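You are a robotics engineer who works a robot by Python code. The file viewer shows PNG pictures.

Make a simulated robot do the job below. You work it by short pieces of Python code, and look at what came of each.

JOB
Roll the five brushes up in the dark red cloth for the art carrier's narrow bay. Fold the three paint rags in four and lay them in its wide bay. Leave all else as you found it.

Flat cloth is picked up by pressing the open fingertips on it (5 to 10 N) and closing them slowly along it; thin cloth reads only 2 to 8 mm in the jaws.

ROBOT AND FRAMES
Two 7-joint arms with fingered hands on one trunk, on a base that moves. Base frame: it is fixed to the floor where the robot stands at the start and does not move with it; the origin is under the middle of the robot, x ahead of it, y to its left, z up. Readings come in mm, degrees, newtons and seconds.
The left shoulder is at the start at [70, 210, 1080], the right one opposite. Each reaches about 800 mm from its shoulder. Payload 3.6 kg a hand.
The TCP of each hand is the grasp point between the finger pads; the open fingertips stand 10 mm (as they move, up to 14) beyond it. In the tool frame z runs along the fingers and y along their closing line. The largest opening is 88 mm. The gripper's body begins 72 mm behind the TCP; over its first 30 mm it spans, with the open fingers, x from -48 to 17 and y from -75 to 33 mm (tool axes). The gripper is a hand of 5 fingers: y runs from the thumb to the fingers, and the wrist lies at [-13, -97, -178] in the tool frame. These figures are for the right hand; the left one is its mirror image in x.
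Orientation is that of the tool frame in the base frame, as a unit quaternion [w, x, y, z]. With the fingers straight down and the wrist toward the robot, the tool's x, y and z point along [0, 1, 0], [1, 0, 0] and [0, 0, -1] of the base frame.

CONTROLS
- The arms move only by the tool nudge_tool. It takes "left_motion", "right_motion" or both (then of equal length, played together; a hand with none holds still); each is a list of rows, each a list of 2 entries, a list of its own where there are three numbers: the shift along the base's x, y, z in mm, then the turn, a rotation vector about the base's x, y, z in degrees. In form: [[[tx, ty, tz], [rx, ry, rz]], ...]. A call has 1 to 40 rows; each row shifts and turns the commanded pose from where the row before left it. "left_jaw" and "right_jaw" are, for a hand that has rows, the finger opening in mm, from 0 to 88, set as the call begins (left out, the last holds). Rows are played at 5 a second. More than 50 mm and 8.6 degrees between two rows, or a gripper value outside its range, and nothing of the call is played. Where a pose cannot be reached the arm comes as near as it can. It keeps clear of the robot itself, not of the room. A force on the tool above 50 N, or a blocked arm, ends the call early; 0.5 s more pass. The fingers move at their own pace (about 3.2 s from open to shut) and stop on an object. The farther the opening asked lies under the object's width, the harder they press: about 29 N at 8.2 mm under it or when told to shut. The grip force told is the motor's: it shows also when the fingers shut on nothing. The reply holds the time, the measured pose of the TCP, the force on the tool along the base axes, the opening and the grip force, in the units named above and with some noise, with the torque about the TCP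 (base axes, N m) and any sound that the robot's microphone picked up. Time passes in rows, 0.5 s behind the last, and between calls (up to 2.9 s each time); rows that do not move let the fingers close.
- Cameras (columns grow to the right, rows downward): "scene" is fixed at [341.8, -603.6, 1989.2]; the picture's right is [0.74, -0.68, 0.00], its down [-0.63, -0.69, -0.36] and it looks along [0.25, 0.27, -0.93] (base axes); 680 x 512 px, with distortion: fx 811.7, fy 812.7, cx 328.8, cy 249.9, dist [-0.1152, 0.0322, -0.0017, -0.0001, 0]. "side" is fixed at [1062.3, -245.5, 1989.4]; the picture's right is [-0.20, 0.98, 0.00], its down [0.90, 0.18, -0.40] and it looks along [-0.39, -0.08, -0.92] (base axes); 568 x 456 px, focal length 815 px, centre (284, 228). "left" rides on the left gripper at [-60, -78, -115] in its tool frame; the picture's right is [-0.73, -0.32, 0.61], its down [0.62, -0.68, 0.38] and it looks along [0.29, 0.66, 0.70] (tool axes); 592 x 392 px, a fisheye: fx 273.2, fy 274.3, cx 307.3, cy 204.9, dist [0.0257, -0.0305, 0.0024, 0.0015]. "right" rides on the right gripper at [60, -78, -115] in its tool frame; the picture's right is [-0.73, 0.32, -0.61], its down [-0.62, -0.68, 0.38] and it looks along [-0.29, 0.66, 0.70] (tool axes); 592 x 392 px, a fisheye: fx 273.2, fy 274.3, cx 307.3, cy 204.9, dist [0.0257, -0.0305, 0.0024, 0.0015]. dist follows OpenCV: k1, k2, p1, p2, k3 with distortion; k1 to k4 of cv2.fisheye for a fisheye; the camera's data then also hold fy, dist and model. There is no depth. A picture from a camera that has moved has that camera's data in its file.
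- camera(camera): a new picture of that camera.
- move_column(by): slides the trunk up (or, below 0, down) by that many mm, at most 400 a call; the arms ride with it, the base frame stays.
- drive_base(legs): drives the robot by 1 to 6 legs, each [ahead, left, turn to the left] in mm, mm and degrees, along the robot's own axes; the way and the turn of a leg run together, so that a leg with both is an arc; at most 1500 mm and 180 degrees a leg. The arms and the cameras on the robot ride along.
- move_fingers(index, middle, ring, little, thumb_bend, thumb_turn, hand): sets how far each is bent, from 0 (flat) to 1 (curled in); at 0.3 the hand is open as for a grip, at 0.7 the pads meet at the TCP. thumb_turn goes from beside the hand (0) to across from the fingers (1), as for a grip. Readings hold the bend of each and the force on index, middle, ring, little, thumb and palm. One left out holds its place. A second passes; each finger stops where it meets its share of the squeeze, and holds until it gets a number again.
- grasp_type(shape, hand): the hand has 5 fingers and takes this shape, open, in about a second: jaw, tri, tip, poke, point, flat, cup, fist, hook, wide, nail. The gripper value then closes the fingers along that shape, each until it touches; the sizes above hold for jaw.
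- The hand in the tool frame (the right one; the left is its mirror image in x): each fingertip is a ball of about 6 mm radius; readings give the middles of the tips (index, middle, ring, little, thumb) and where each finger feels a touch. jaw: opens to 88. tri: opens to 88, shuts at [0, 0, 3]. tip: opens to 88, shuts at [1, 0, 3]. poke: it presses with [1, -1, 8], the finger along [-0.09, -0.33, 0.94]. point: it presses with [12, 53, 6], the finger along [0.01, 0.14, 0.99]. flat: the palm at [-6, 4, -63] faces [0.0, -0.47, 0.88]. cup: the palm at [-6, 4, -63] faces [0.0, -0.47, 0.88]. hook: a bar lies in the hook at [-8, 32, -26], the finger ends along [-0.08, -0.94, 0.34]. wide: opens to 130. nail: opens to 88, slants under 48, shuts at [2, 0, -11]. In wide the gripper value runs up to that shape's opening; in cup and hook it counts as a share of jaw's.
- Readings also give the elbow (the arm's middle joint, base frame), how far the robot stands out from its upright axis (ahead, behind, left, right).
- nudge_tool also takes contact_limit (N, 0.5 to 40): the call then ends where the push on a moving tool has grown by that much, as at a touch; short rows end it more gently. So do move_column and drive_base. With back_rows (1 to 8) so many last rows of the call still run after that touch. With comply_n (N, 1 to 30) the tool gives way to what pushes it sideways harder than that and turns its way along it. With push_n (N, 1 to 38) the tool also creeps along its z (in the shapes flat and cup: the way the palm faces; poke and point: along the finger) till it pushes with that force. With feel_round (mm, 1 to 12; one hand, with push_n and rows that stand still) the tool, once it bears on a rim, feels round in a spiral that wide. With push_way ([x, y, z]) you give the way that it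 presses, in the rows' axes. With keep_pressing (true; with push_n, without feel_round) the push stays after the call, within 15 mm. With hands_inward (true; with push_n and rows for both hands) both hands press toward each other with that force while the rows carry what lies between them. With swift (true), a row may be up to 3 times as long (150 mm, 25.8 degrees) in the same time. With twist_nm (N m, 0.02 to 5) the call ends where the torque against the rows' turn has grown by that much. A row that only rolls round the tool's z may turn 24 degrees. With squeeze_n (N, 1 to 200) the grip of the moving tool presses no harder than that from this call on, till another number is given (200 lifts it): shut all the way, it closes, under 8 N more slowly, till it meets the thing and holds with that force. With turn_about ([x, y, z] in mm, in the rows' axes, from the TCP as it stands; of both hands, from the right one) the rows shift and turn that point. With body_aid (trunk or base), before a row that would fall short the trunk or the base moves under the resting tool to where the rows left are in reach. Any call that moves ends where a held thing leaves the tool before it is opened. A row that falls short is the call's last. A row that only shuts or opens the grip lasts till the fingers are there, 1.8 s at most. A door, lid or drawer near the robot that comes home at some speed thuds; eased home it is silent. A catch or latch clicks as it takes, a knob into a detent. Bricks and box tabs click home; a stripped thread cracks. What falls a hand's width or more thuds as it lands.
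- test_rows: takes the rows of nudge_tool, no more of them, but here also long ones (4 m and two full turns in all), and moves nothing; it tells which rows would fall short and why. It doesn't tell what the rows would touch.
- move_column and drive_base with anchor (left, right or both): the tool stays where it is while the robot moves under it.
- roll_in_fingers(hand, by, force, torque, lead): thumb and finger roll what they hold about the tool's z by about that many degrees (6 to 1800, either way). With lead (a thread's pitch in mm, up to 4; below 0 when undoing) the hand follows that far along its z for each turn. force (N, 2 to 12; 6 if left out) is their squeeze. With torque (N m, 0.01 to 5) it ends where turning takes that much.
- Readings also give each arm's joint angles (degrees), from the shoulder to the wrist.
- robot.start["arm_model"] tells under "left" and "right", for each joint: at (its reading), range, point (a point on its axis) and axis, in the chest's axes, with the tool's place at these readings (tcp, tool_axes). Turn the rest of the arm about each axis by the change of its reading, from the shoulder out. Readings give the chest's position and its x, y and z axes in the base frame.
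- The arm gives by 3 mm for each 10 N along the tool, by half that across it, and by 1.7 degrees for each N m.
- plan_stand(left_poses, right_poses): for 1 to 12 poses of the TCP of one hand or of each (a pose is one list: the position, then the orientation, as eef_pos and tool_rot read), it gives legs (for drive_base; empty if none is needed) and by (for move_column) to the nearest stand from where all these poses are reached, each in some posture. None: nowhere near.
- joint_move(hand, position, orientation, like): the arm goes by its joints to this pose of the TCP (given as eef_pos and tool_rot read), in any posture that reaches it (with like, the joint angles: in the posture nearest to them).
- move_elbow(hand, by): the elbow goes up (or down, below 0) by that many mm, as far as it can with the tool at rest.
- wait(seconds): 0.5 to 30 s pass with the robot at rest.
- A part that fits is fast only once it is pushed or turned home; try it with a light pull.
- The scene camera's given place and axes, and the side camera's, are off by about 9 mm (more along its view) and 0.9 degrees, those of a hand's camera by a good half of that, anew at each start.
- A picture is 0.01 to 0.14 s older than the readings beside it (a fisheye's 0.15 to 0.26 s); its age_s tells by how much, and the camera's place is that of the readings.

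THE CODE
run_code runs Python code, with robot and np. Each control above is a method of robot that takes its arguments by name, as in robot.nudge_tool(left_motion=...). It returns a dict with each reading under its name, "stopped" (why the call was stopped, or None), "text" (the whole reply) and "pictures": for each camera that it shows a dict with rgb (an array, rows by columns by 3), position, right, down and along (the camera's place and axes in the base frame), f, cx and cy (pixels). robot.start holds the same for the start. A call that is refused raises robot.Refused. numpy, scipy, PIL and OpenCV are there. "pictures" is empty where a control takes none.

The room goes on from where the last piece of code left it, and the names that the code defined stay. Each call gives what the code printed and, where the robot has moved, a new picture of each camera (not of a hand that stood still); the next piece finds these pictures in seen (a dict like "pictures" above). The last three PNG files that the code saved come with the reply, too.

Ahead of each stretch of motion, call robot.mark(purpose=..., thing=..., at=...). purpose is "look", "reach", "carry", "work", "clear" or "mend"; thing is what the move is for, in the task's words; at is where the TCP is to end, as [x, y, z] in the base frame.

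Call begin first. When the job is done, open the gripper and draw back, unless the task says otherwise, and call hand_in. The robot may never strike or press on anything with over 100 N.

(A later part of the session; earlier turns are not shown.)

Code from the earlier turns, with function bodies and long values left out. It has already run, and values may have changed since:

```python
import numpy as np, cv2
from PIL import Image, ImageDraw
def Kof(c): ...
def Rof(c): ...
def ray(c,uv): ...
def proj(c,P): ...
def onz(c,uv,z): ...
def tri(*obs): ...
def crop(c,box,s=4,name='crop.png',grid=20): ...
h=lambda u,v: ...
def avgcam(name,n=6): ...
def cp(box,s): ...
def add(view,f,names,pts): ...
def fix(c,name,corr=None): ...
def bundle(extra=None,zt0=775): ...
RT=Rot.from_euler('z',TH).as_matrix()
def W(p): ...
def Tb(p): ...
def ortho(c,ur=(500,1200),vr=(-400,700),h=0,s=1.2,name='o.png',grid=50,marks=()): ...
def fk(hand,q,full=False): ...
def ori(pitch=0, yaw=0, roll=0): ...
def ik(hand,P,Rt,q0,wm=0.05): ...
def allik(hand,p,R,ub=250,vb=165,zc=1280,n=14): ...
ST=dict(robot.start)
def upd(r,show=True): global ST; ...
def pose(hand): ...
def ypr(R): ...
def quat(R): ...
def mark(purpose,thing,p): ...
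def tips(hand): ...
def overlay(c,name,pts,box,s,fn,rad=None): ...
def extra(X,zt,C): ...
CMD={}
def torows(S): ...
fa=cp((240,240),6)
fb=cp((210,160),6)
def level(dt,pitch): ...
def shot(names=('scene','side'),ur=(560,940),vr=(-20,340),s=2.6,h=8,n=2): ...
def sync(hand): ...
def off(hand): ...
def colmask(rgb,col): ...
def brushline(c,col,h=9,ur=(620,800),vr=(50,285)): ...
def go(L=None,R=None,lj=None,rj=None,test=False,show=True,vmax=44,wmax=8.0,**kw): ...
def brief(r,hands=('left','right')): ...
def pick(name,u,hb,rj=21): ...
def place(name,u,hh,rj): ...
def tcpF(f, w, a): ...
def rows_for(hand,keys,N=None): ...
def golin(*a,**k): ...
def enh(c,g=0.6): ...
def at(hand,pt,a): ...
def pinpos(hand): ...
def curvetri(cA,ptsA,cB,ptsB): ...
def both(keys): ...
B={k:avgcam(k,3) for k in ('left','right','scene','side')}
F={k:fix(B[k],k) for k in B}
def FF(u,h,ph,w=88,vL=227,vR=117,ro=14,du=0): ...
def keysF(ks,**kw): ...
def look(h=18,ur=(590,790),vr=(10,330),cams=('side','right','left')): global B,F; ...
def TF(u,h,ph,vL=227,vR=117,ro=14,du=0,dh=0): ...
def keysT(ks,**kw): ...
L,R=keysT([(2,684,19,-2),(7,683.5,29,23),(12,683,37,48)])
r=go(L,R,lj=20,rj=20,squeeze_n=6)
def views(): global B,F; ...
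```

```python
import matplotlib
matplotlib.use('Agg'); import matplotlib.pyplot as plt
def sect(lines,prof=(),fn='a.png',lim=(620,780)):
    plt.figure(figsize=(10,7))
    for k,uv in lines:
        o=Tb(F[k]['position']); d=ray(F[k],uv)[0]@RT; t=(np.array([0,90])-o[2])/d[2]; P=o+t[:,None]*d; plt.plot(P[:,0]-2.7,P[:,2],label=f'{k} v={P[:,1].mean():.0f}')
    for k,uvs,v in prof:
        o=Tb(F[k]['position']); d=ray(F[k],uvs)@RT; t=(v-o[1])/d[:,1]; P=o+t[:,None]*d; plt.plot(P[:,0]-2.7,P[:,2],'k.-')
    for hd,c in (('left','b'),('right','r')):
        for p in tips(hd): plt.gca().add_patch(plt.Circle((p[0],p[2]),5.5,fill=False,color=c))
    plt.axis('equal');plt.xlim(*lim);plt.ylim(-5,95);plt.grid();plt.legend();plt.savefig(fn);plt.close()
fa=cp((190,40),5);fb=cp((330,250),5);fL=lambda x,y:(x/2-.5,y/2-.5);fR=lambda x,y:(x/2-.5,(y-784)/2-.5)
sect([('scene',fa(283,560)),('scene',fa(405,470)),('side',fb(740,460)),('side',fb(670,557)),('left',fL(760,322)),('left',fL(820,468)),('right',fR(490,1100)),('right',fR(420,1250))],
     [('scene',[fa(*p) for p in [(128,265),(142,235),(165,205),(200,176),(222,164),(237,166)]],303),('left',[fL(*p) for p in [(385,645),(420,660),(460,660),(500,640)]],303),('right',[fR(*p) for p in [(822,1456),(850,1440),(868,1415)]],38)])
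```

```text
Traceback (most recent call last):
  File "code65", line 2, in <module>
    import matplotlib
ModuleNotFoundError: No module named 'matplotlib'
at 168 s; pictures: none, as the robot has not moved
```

```python
def sect(lines,prof=(),fn='a.png',lim=(620,780)):
    s=7; im=Image.new('RGB',((lim[1]-lim[0])*s,100*s),'white'); D=ImageDraw.Draw(im); xy=lambda u,h:((u-lim[0])*s,(95-h)*s)
    for u in range(lim[0],lim[1],10): D.line([xy(u,-5),xy(u,95)],fill='#ddd'); D.text(xy(u,-2),str(u),fill='black')
    for h_ in range(0,95,10): D.line([xy(lim[0],h_),xy(lim[1],h_)],fill='#ddd'); D.text(xy(lim[0],h_),str(h_),fill='black')
    col={'scene':'green','side':'orange','left':'blue','right':'red'}
    for k,uv in lines:
        o=Tb(F[k]['position']); d=ray(F[k],uv)[0]@RT; t=(np.array([0,90])-o[2])/d[2]; P=o+t[:,None]*d; D.line([xy(p[0]-2.7,p[2]) for p in P],fill=col[k]); D.text(xy(P[1,0]-2.7,90),f'{k} {P[:,1].mean():.0f}',fill=col[k])
    for k,uvs,v in prof:
        o=Tb(F[k]['position']); d=ray(F[k],uvs)@RT; t=(v-o[1])/d[:,1]; P=o+t[:,None]*d; D.line([xy(p[0]-2.7,p[2]) for p in P],fill=col[k],width=3)
    for hd in ('left','right'):
        for p in tips(hd): D.ellipse([*xy(p[0]-5.5,p[2]+5.5),*xy(p[0]+5.5,p[2]-5.5)],outline=col[hd])
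    im.save(fn)
fa=cp((190,40),5);fb=cp((330,250),5);fL=lambda x,y:(x/2-.5,y/2-.5);fR=lambda x,y:(x/2-.5,(y-784)/2-.5)
sect([('scene',fa(283,560)),('scene',fa(405,470)),('side',fb(740,460)),('side',fb(670,557)),('left',fL(760,322)),('left',fL(820,468)),('right',fR(490,1100)),('right',fR(420,1250))],
     [('scene',[fa(*p) for p in [(128,265),(142,235),(165,205),(200,176),(222,164),(237,166)]],303),('left',[fL(*p) for p in [(385,645),(420,660),(460,660),(500,640)]],303),('right',[fR(*p) for p in [(822,1456),(850,1440),(868,1415)]],38)])
```

```text
at 168 s; pictures: a.png
```

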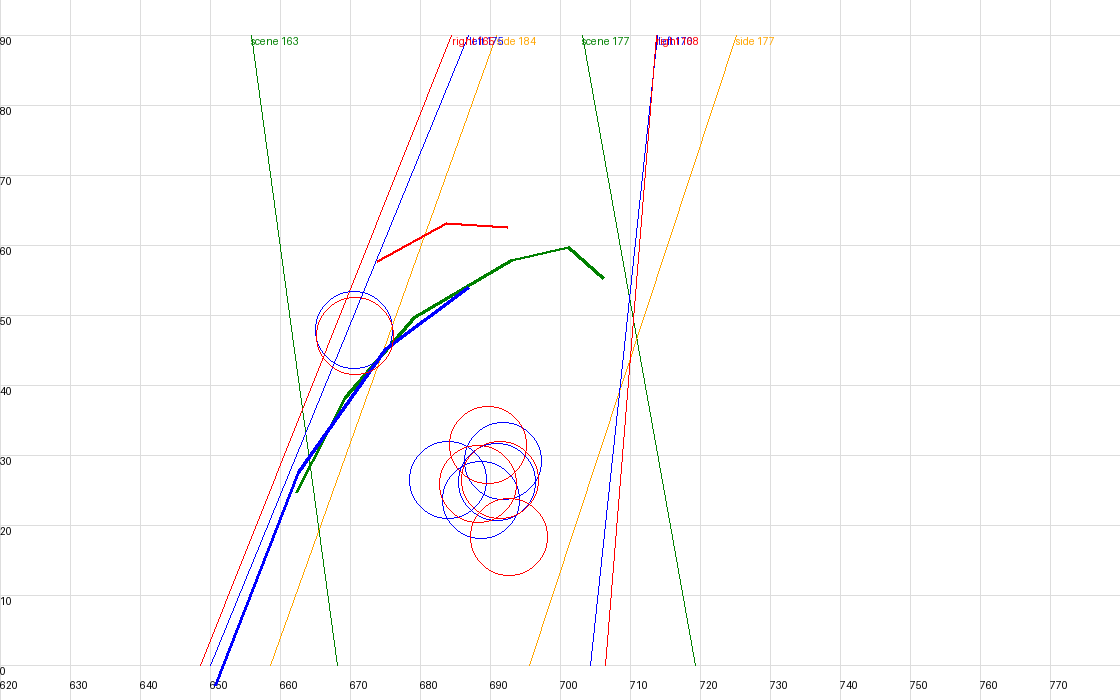

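```python
def keysH(hand,ks,v=None,ro=14):
    v=v or (228 if hand=='left' else 117); s=-1 if hand=='left' else 1
    return [(k,(u,v,h),(ph,0,s*ro)) for k,u,h,ph in ks]
EXT=[(2,685,37.3,48),(5,693,40.5,35),(9,691,39,6),(15,686.5,37,-30)]
mark('reach','the roll',(686.5,228,36))
r=go(L=keysH('left',EXT),lj=72); print(tips('left'))
views()
```

```text
t 171.8 stopped None
 L p [686.2 228.2  37.3] pyr [-30.   -0.4 -13.6] F [-0.3  0.3 -0.1] w 73.9 g 0.0 ff [0.1, 0.1, 0.0, 0.0, 0.0, 0.1] q [19, 37, -77, 105, -47, -55, 107] touch None
[[724.  222.4  55.7]
 [724.6 235.9  54. ]
 [726.4 250.5  53.6]
 [720.8 266.2  62.1]
 [649.9 228.   14.1]]
at 172 s; pictures: scene, left, side, a.png, b.png, c.png
```

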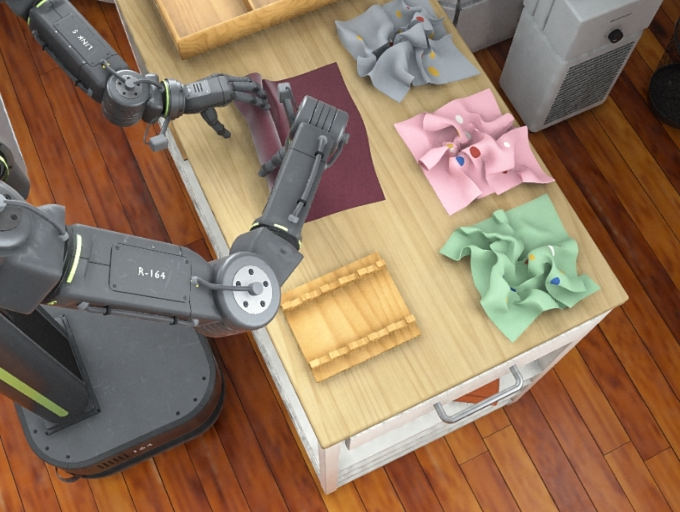

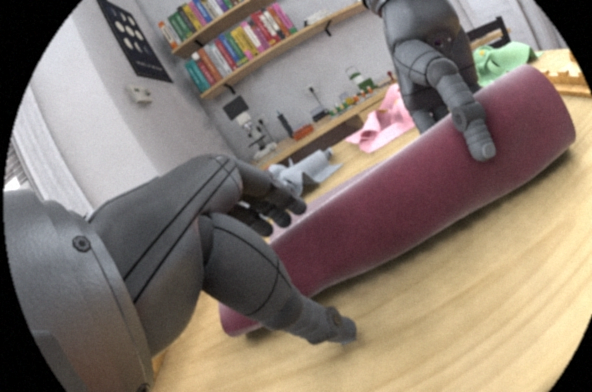

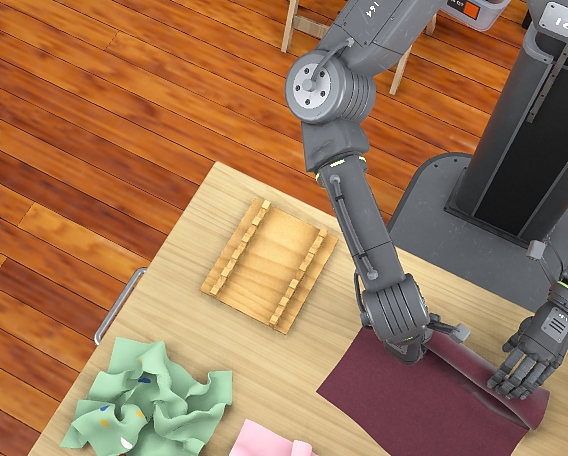

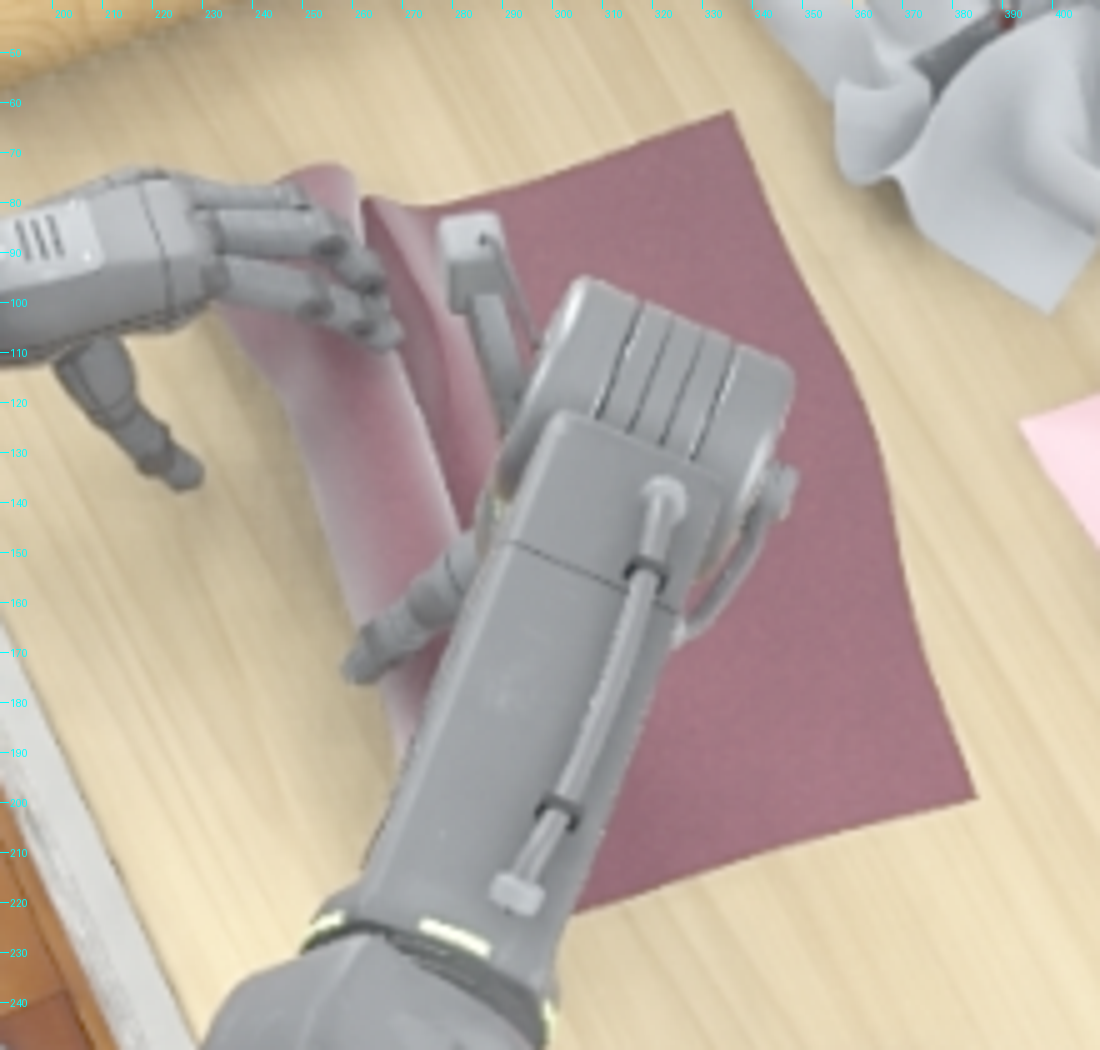

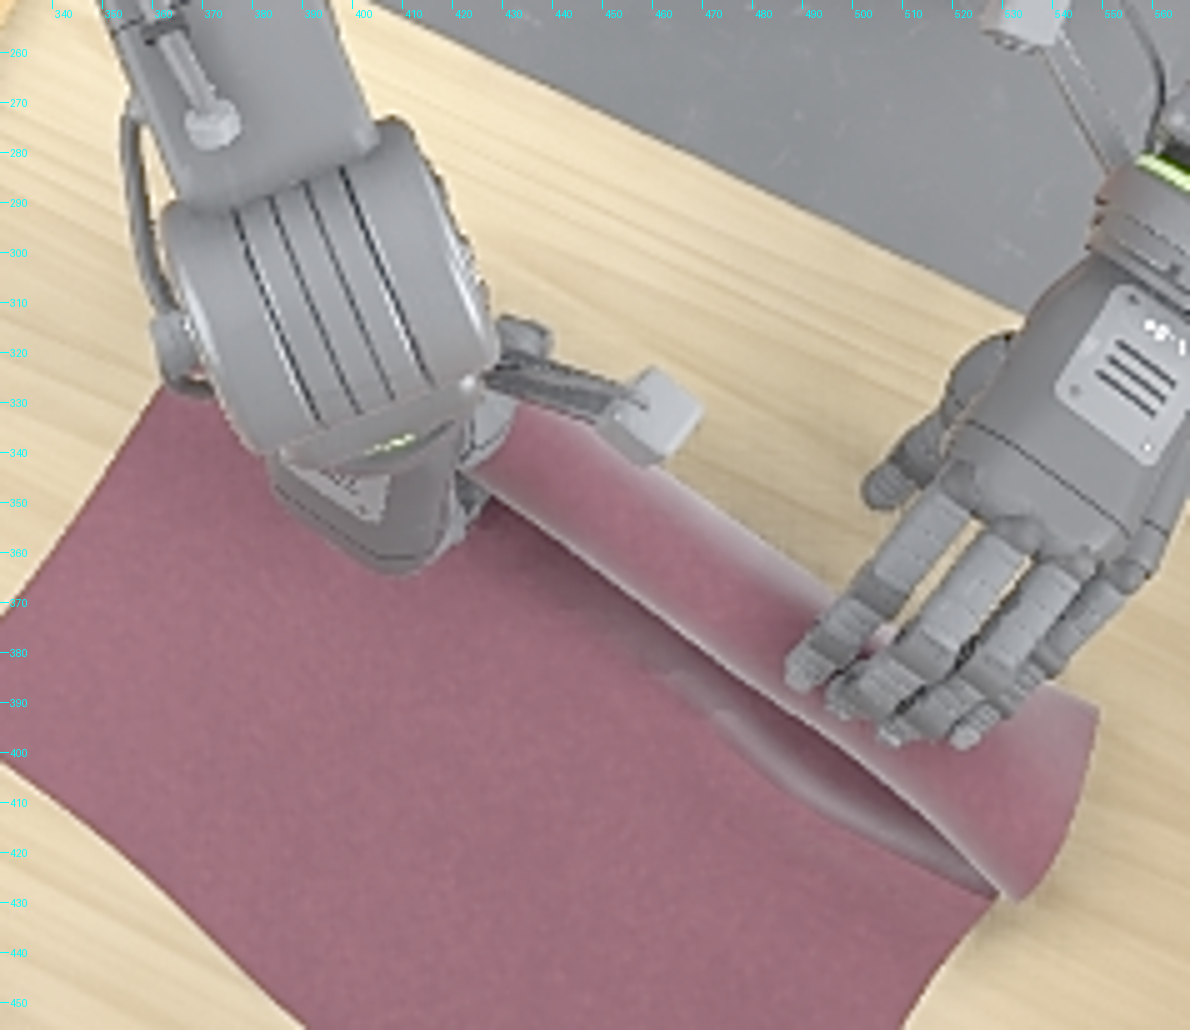

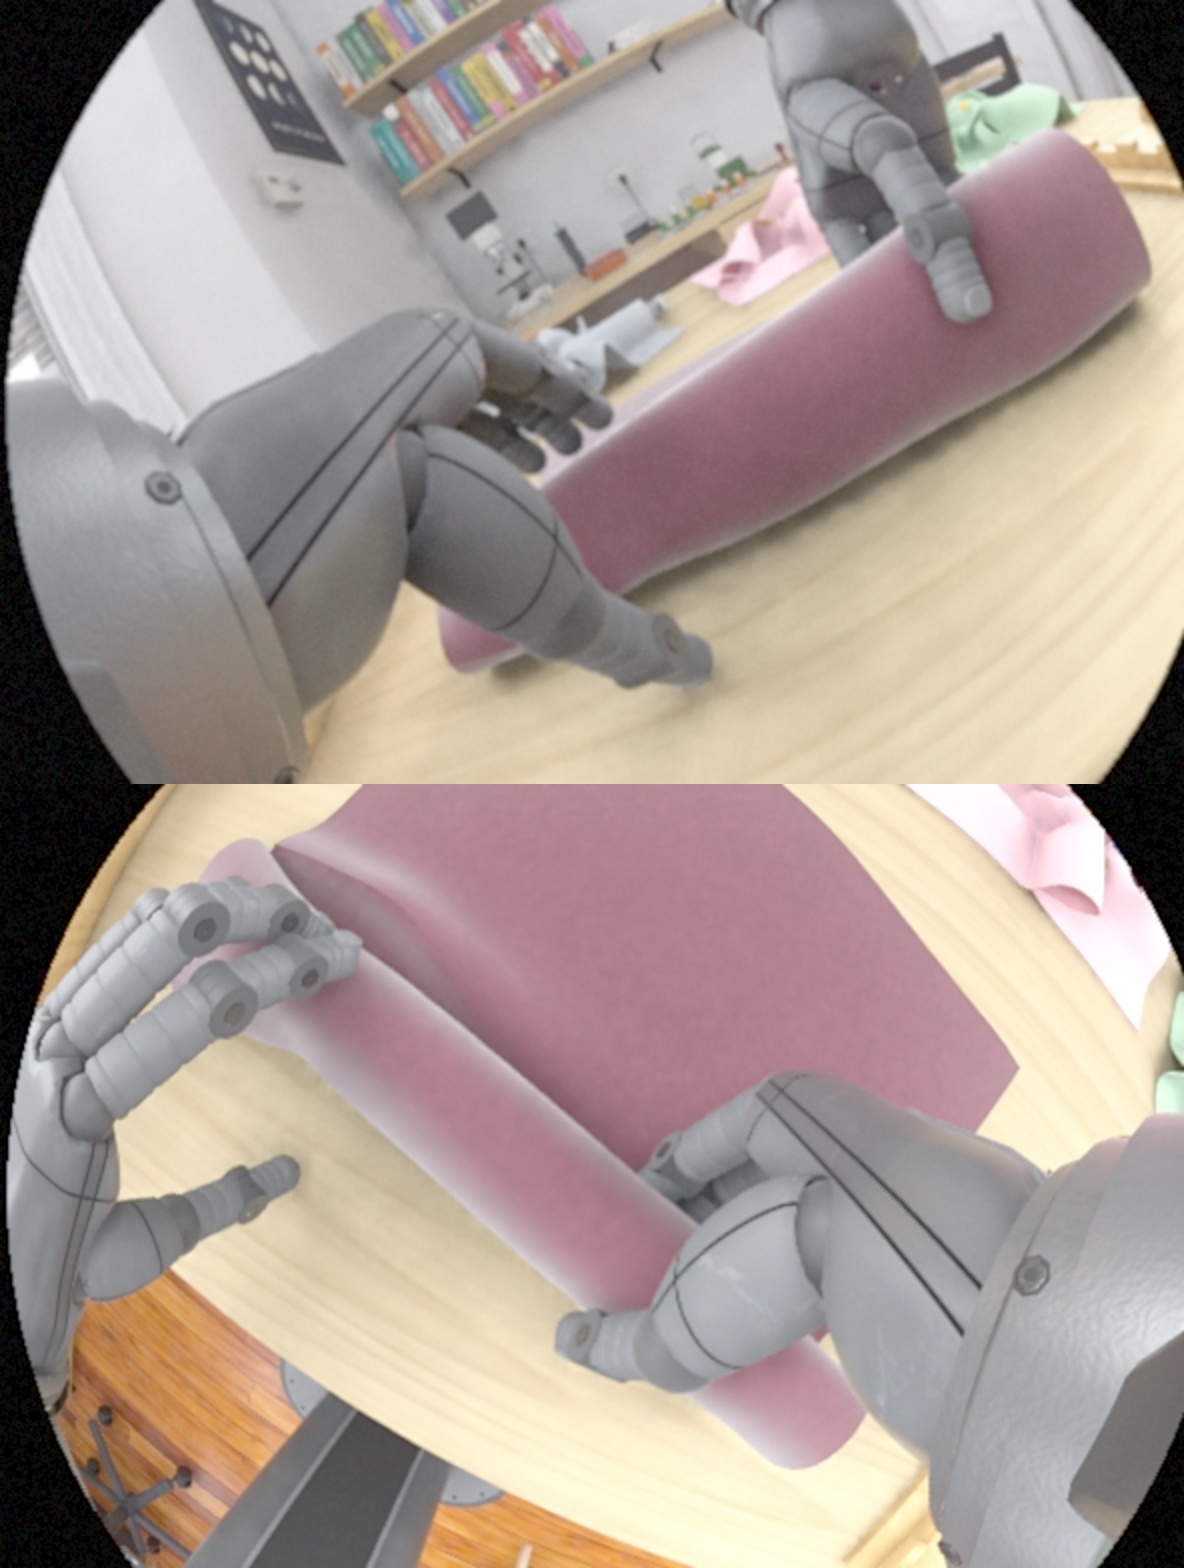

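```python
sect([('scene',fa(290,420)),('scene',fa(398,355)),('side',fb(860,625)),('side',fb(830,742)),('left',fL(600,452)),('left',fL(650,578)),('right',fR(362,948)),('right',fR(335,1090))],
     [('side',[fb(*p) for p in [(1100,712),(1090,770),(1070,835),(1045,880),(1018,903),(1003,885)]],298),('left',[fL(*p) for p in [(440,620),(448,660),(465,672),(500,660)]],300)],lim=(640,800))
ortho(enh(F['scene'],.6),(600,900),(-20,340),4,3,'b.png',25)
```

```text
at 172 s; pictures: a.png, b.png
```

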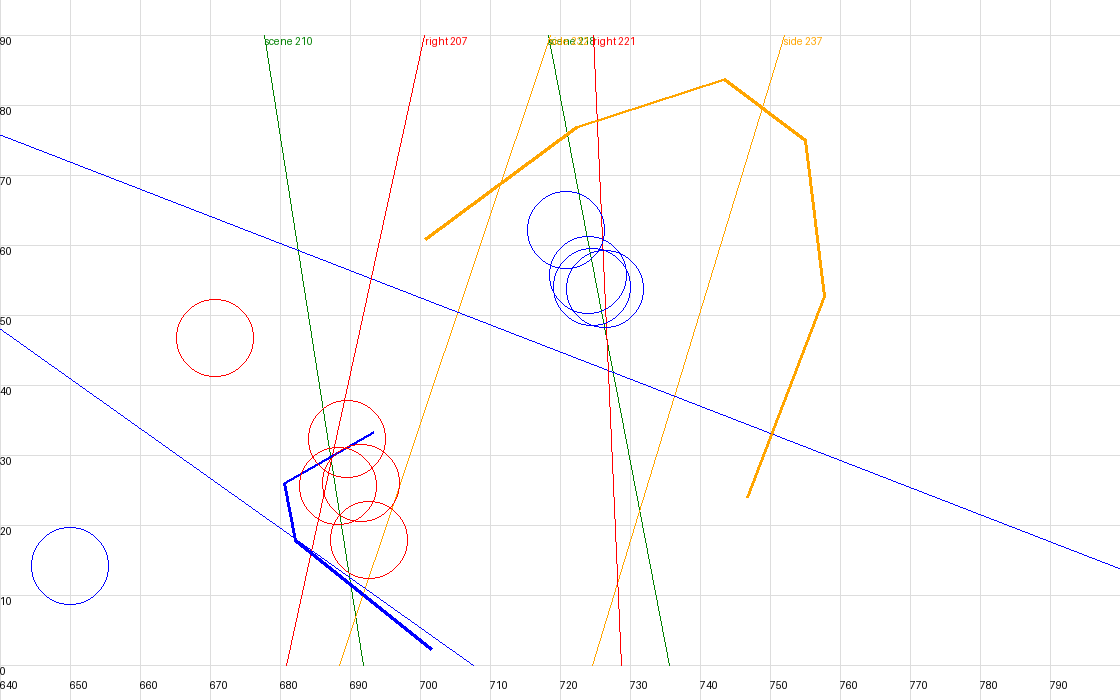

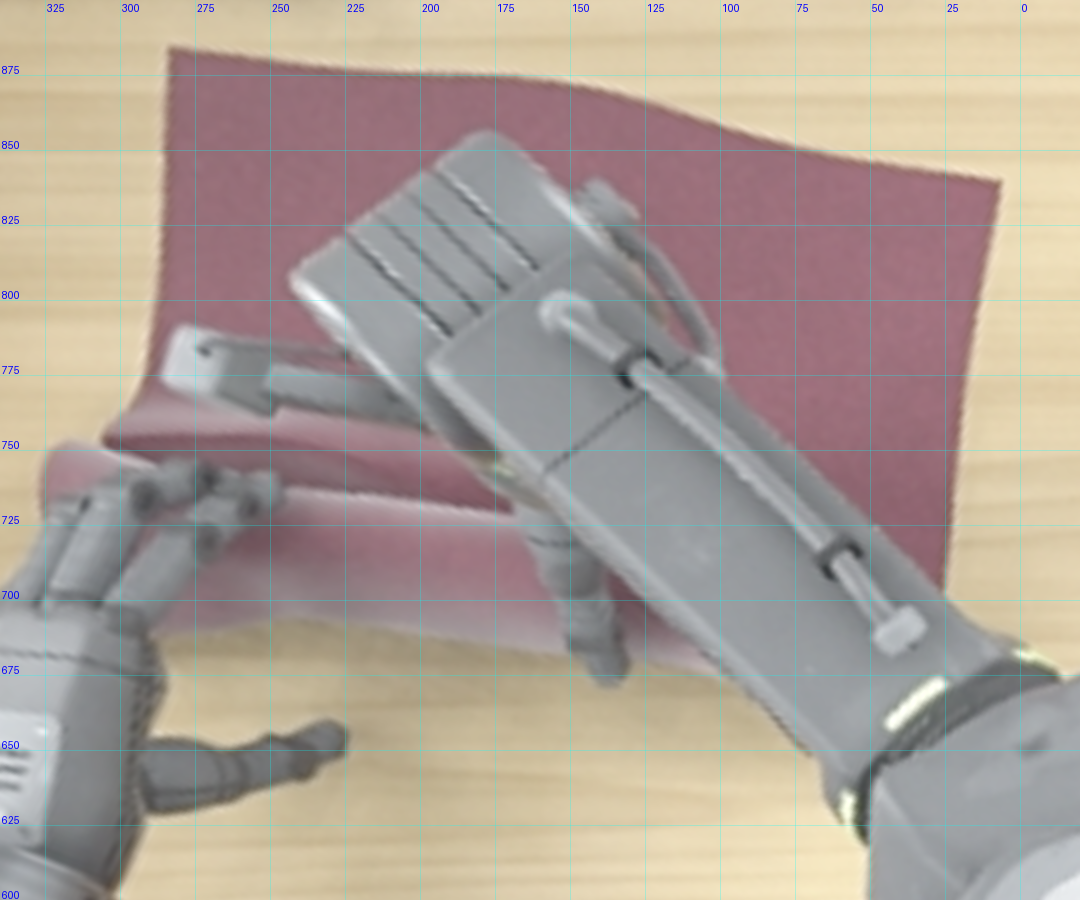

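```python
mark('reach','the roll',(710,228,25.5))
r=go(L=keysH('left',[(4,705,31,-23),(8,710,26,-20),(10,710,25.5,-20)]),lj=24,squeeze_n=6); print(tips('left'))
mark('work','the roll',(689,228,28))
r=go(L=keysH('left',[(5,689,28,-20)])); print(tips('left'))
views()
```

```text
t 174.1 stopped stopped in row 9 (right hand): the held thing left the tool; the commanded pose is now the measured one
 L p [709.6 228.9  27.9] pyr [-20.    0.  -13.8] F [-1.1 -1.5  1.2] w 23.3 g 2.5 ff [0.0, 0.0, 0.1, 0.1, 0.0, 0.1] q [24, 36, -75, 104, -27, -53, 98] touch None
[[725.  223.6  31.5]
 [726.1 236.3  28.6]
 [726.6 251.9  26.6]
 [722.8 266.6  33.7]
 [690.5 228.8  17.7]]
t 175.8 stopped None
 L p [688.9 227.3  27.9] pyr [-20.1   0.2 -13.8] F [1.3 0.4 1.4] w 20.4 g 0.5 ff [0.0, 0.1, 0.1, 0.1, 0.0, 0.0] q [22, 37, -75, 106, -30, -55, 99] touch None
[[705.1 221.3  31.1]
 [705.3 234.8  28.6]
 [705.2 249.6  28.1]
 [699.3 264.9  32.9]
 [669.8 226.3  18.3]]
at 176 s; pictures: scene, right, left, side, a.png, b.png, c.png
```

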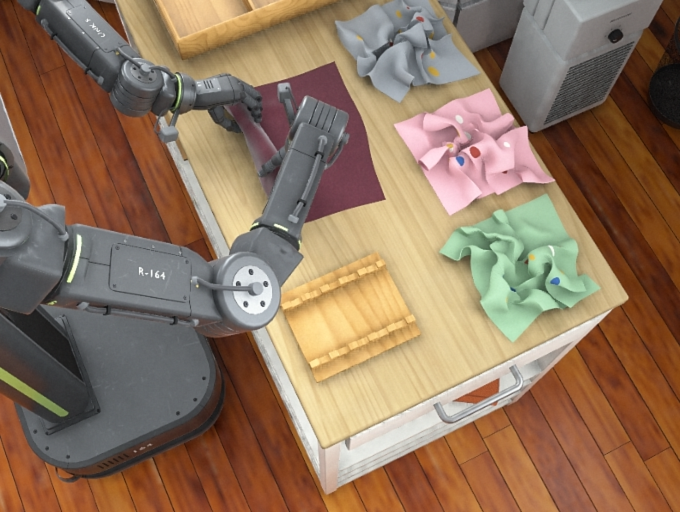

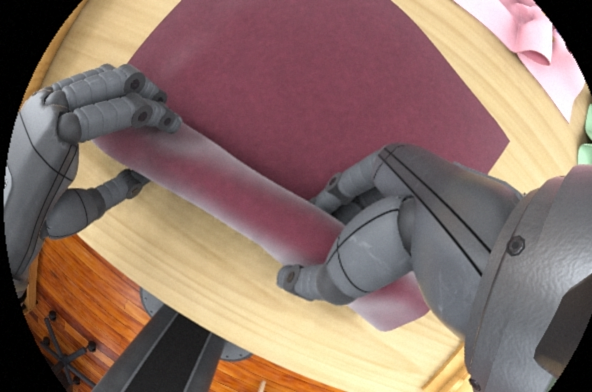

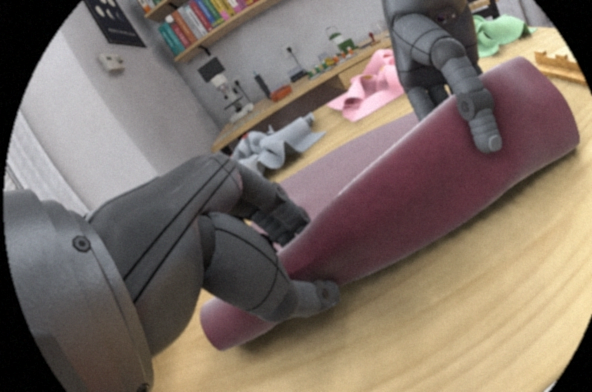

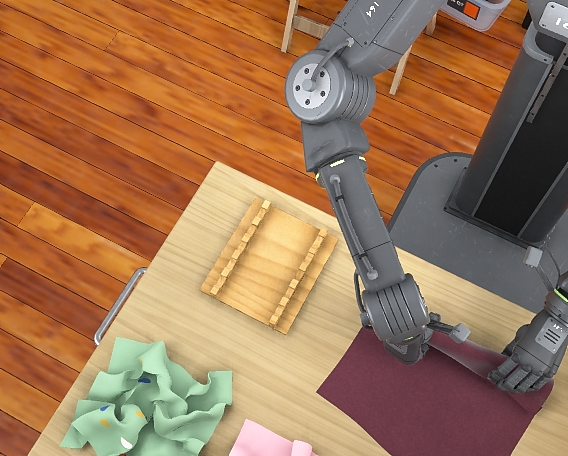

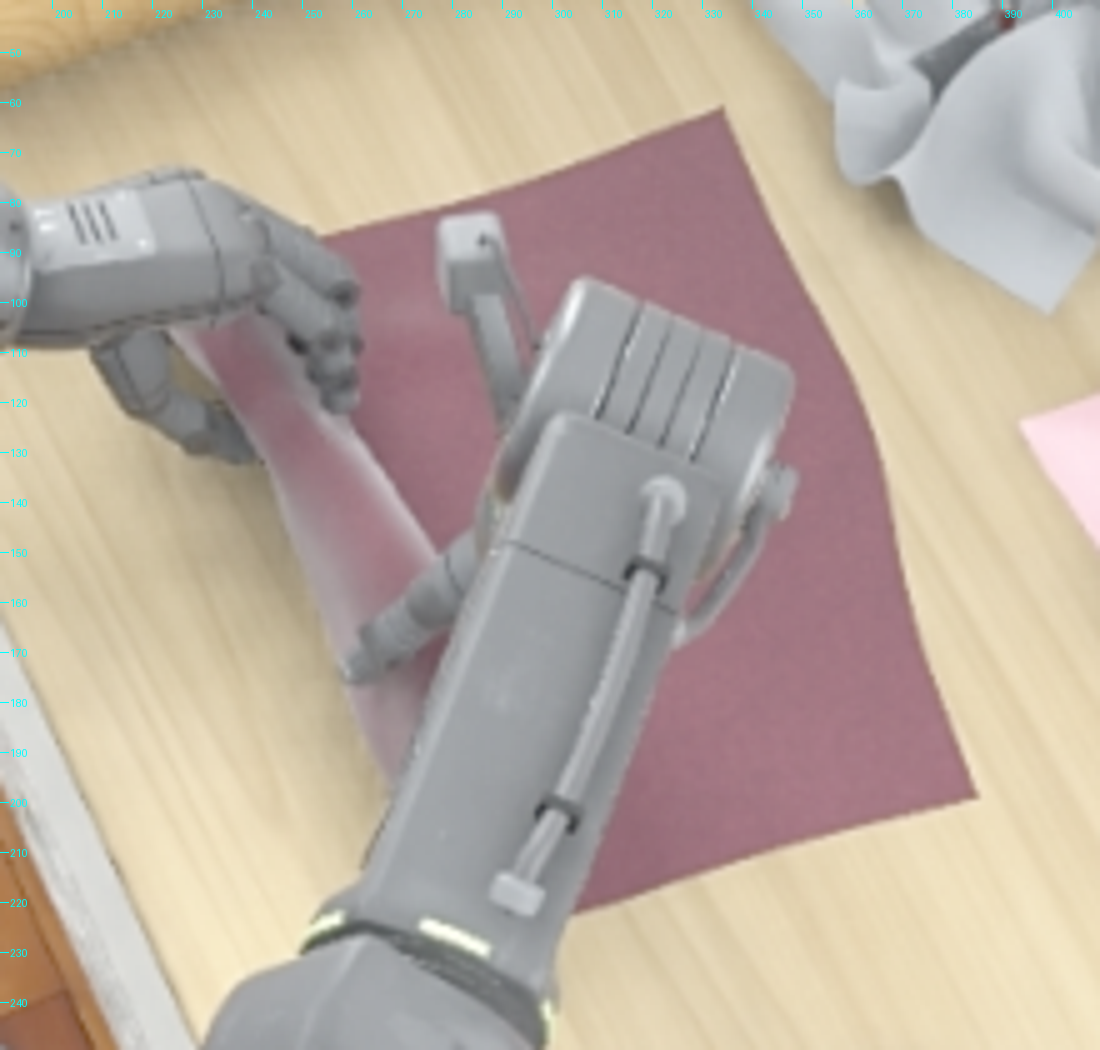

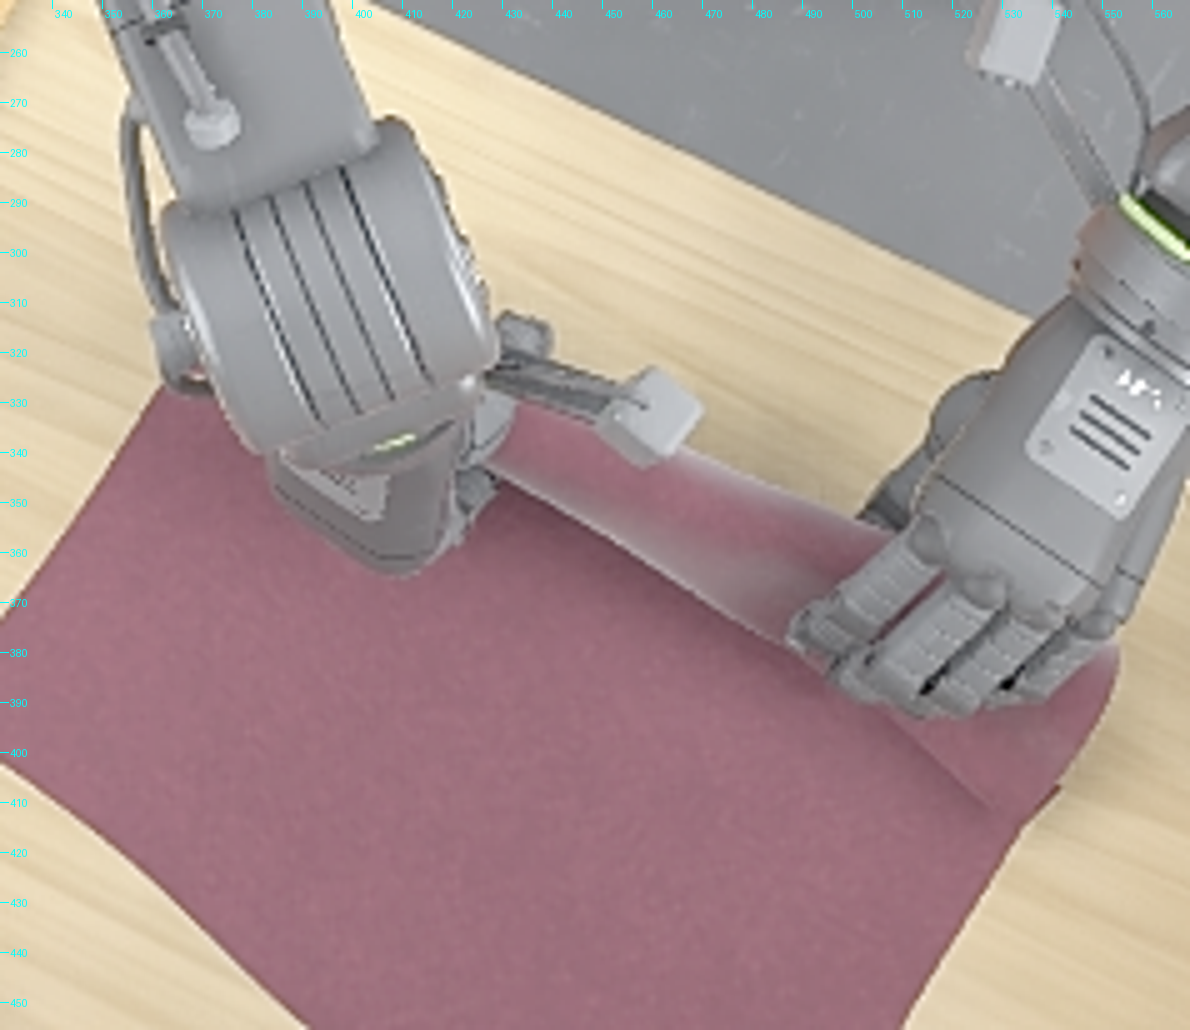

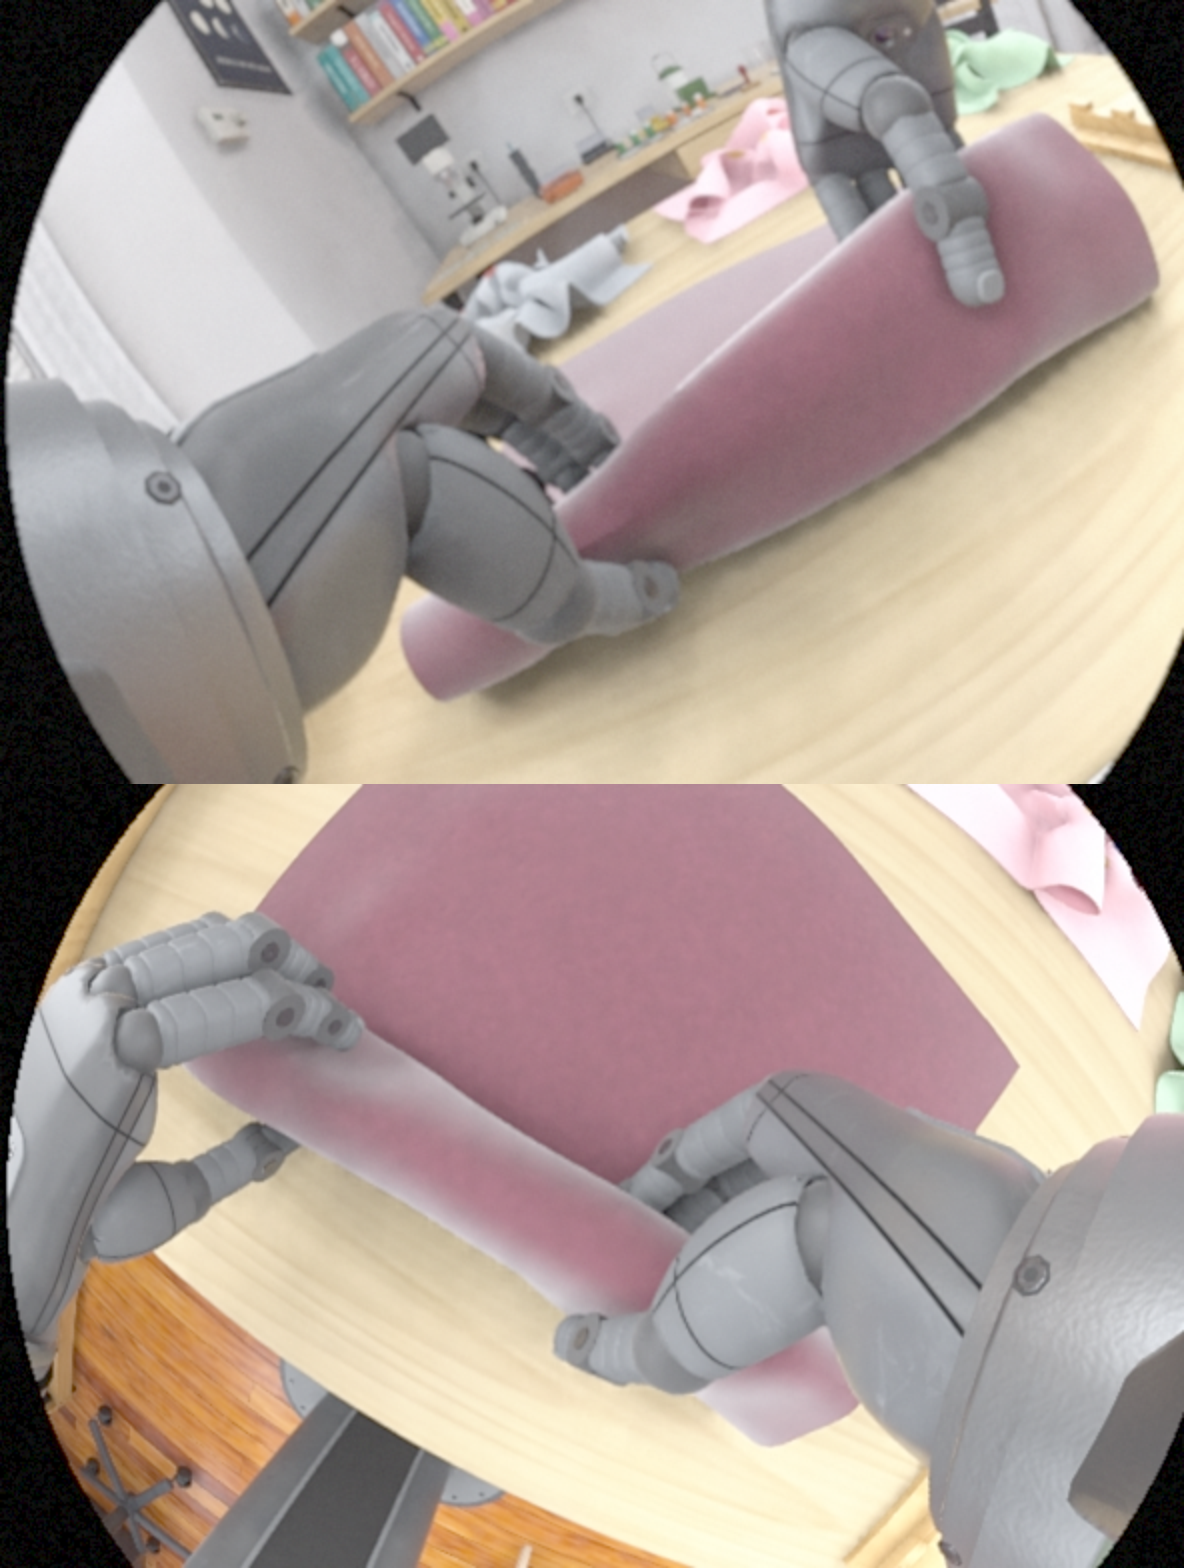

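```python
sync('right'); print(CMD)
mark('reach','the roll',(690,117,35))
r=go(R=keysH('right',[(2,685,37.3,48),(5,693,40.5,35),(9,694,39,8),(14,692,34,-20)]),rj=72); print(tips('right'))
views()
```

```text
{'left': (array([689., 228.,  28.]), array([-20.,  -0., -14.])), 'right': (array([683.5, 116.3,  37. ]), array([47.9, -0.3, 13.8]))}
t 179.2 stopped None
 R p [691.9 117.4  34.1] pyr [-20.2   0.1  14.2] F [-0.9  0.   0.5] w 71.5 g 0.0 ff [0.0, 0.0, 0.0, 0.1, 0.0, 0.0] q [25, 35, -79, 106, -28, -57, 100] touch None
[[731.9 123.1  47.4]
 [733.3 108.9  42.5]
 [734.3  94.5  42.8]
 [730.6  79.1  52.2]
 [652.7 118.2  18.3]]
at 179 s; pictures: scene, right, side, a.png, b.png, c.png
```

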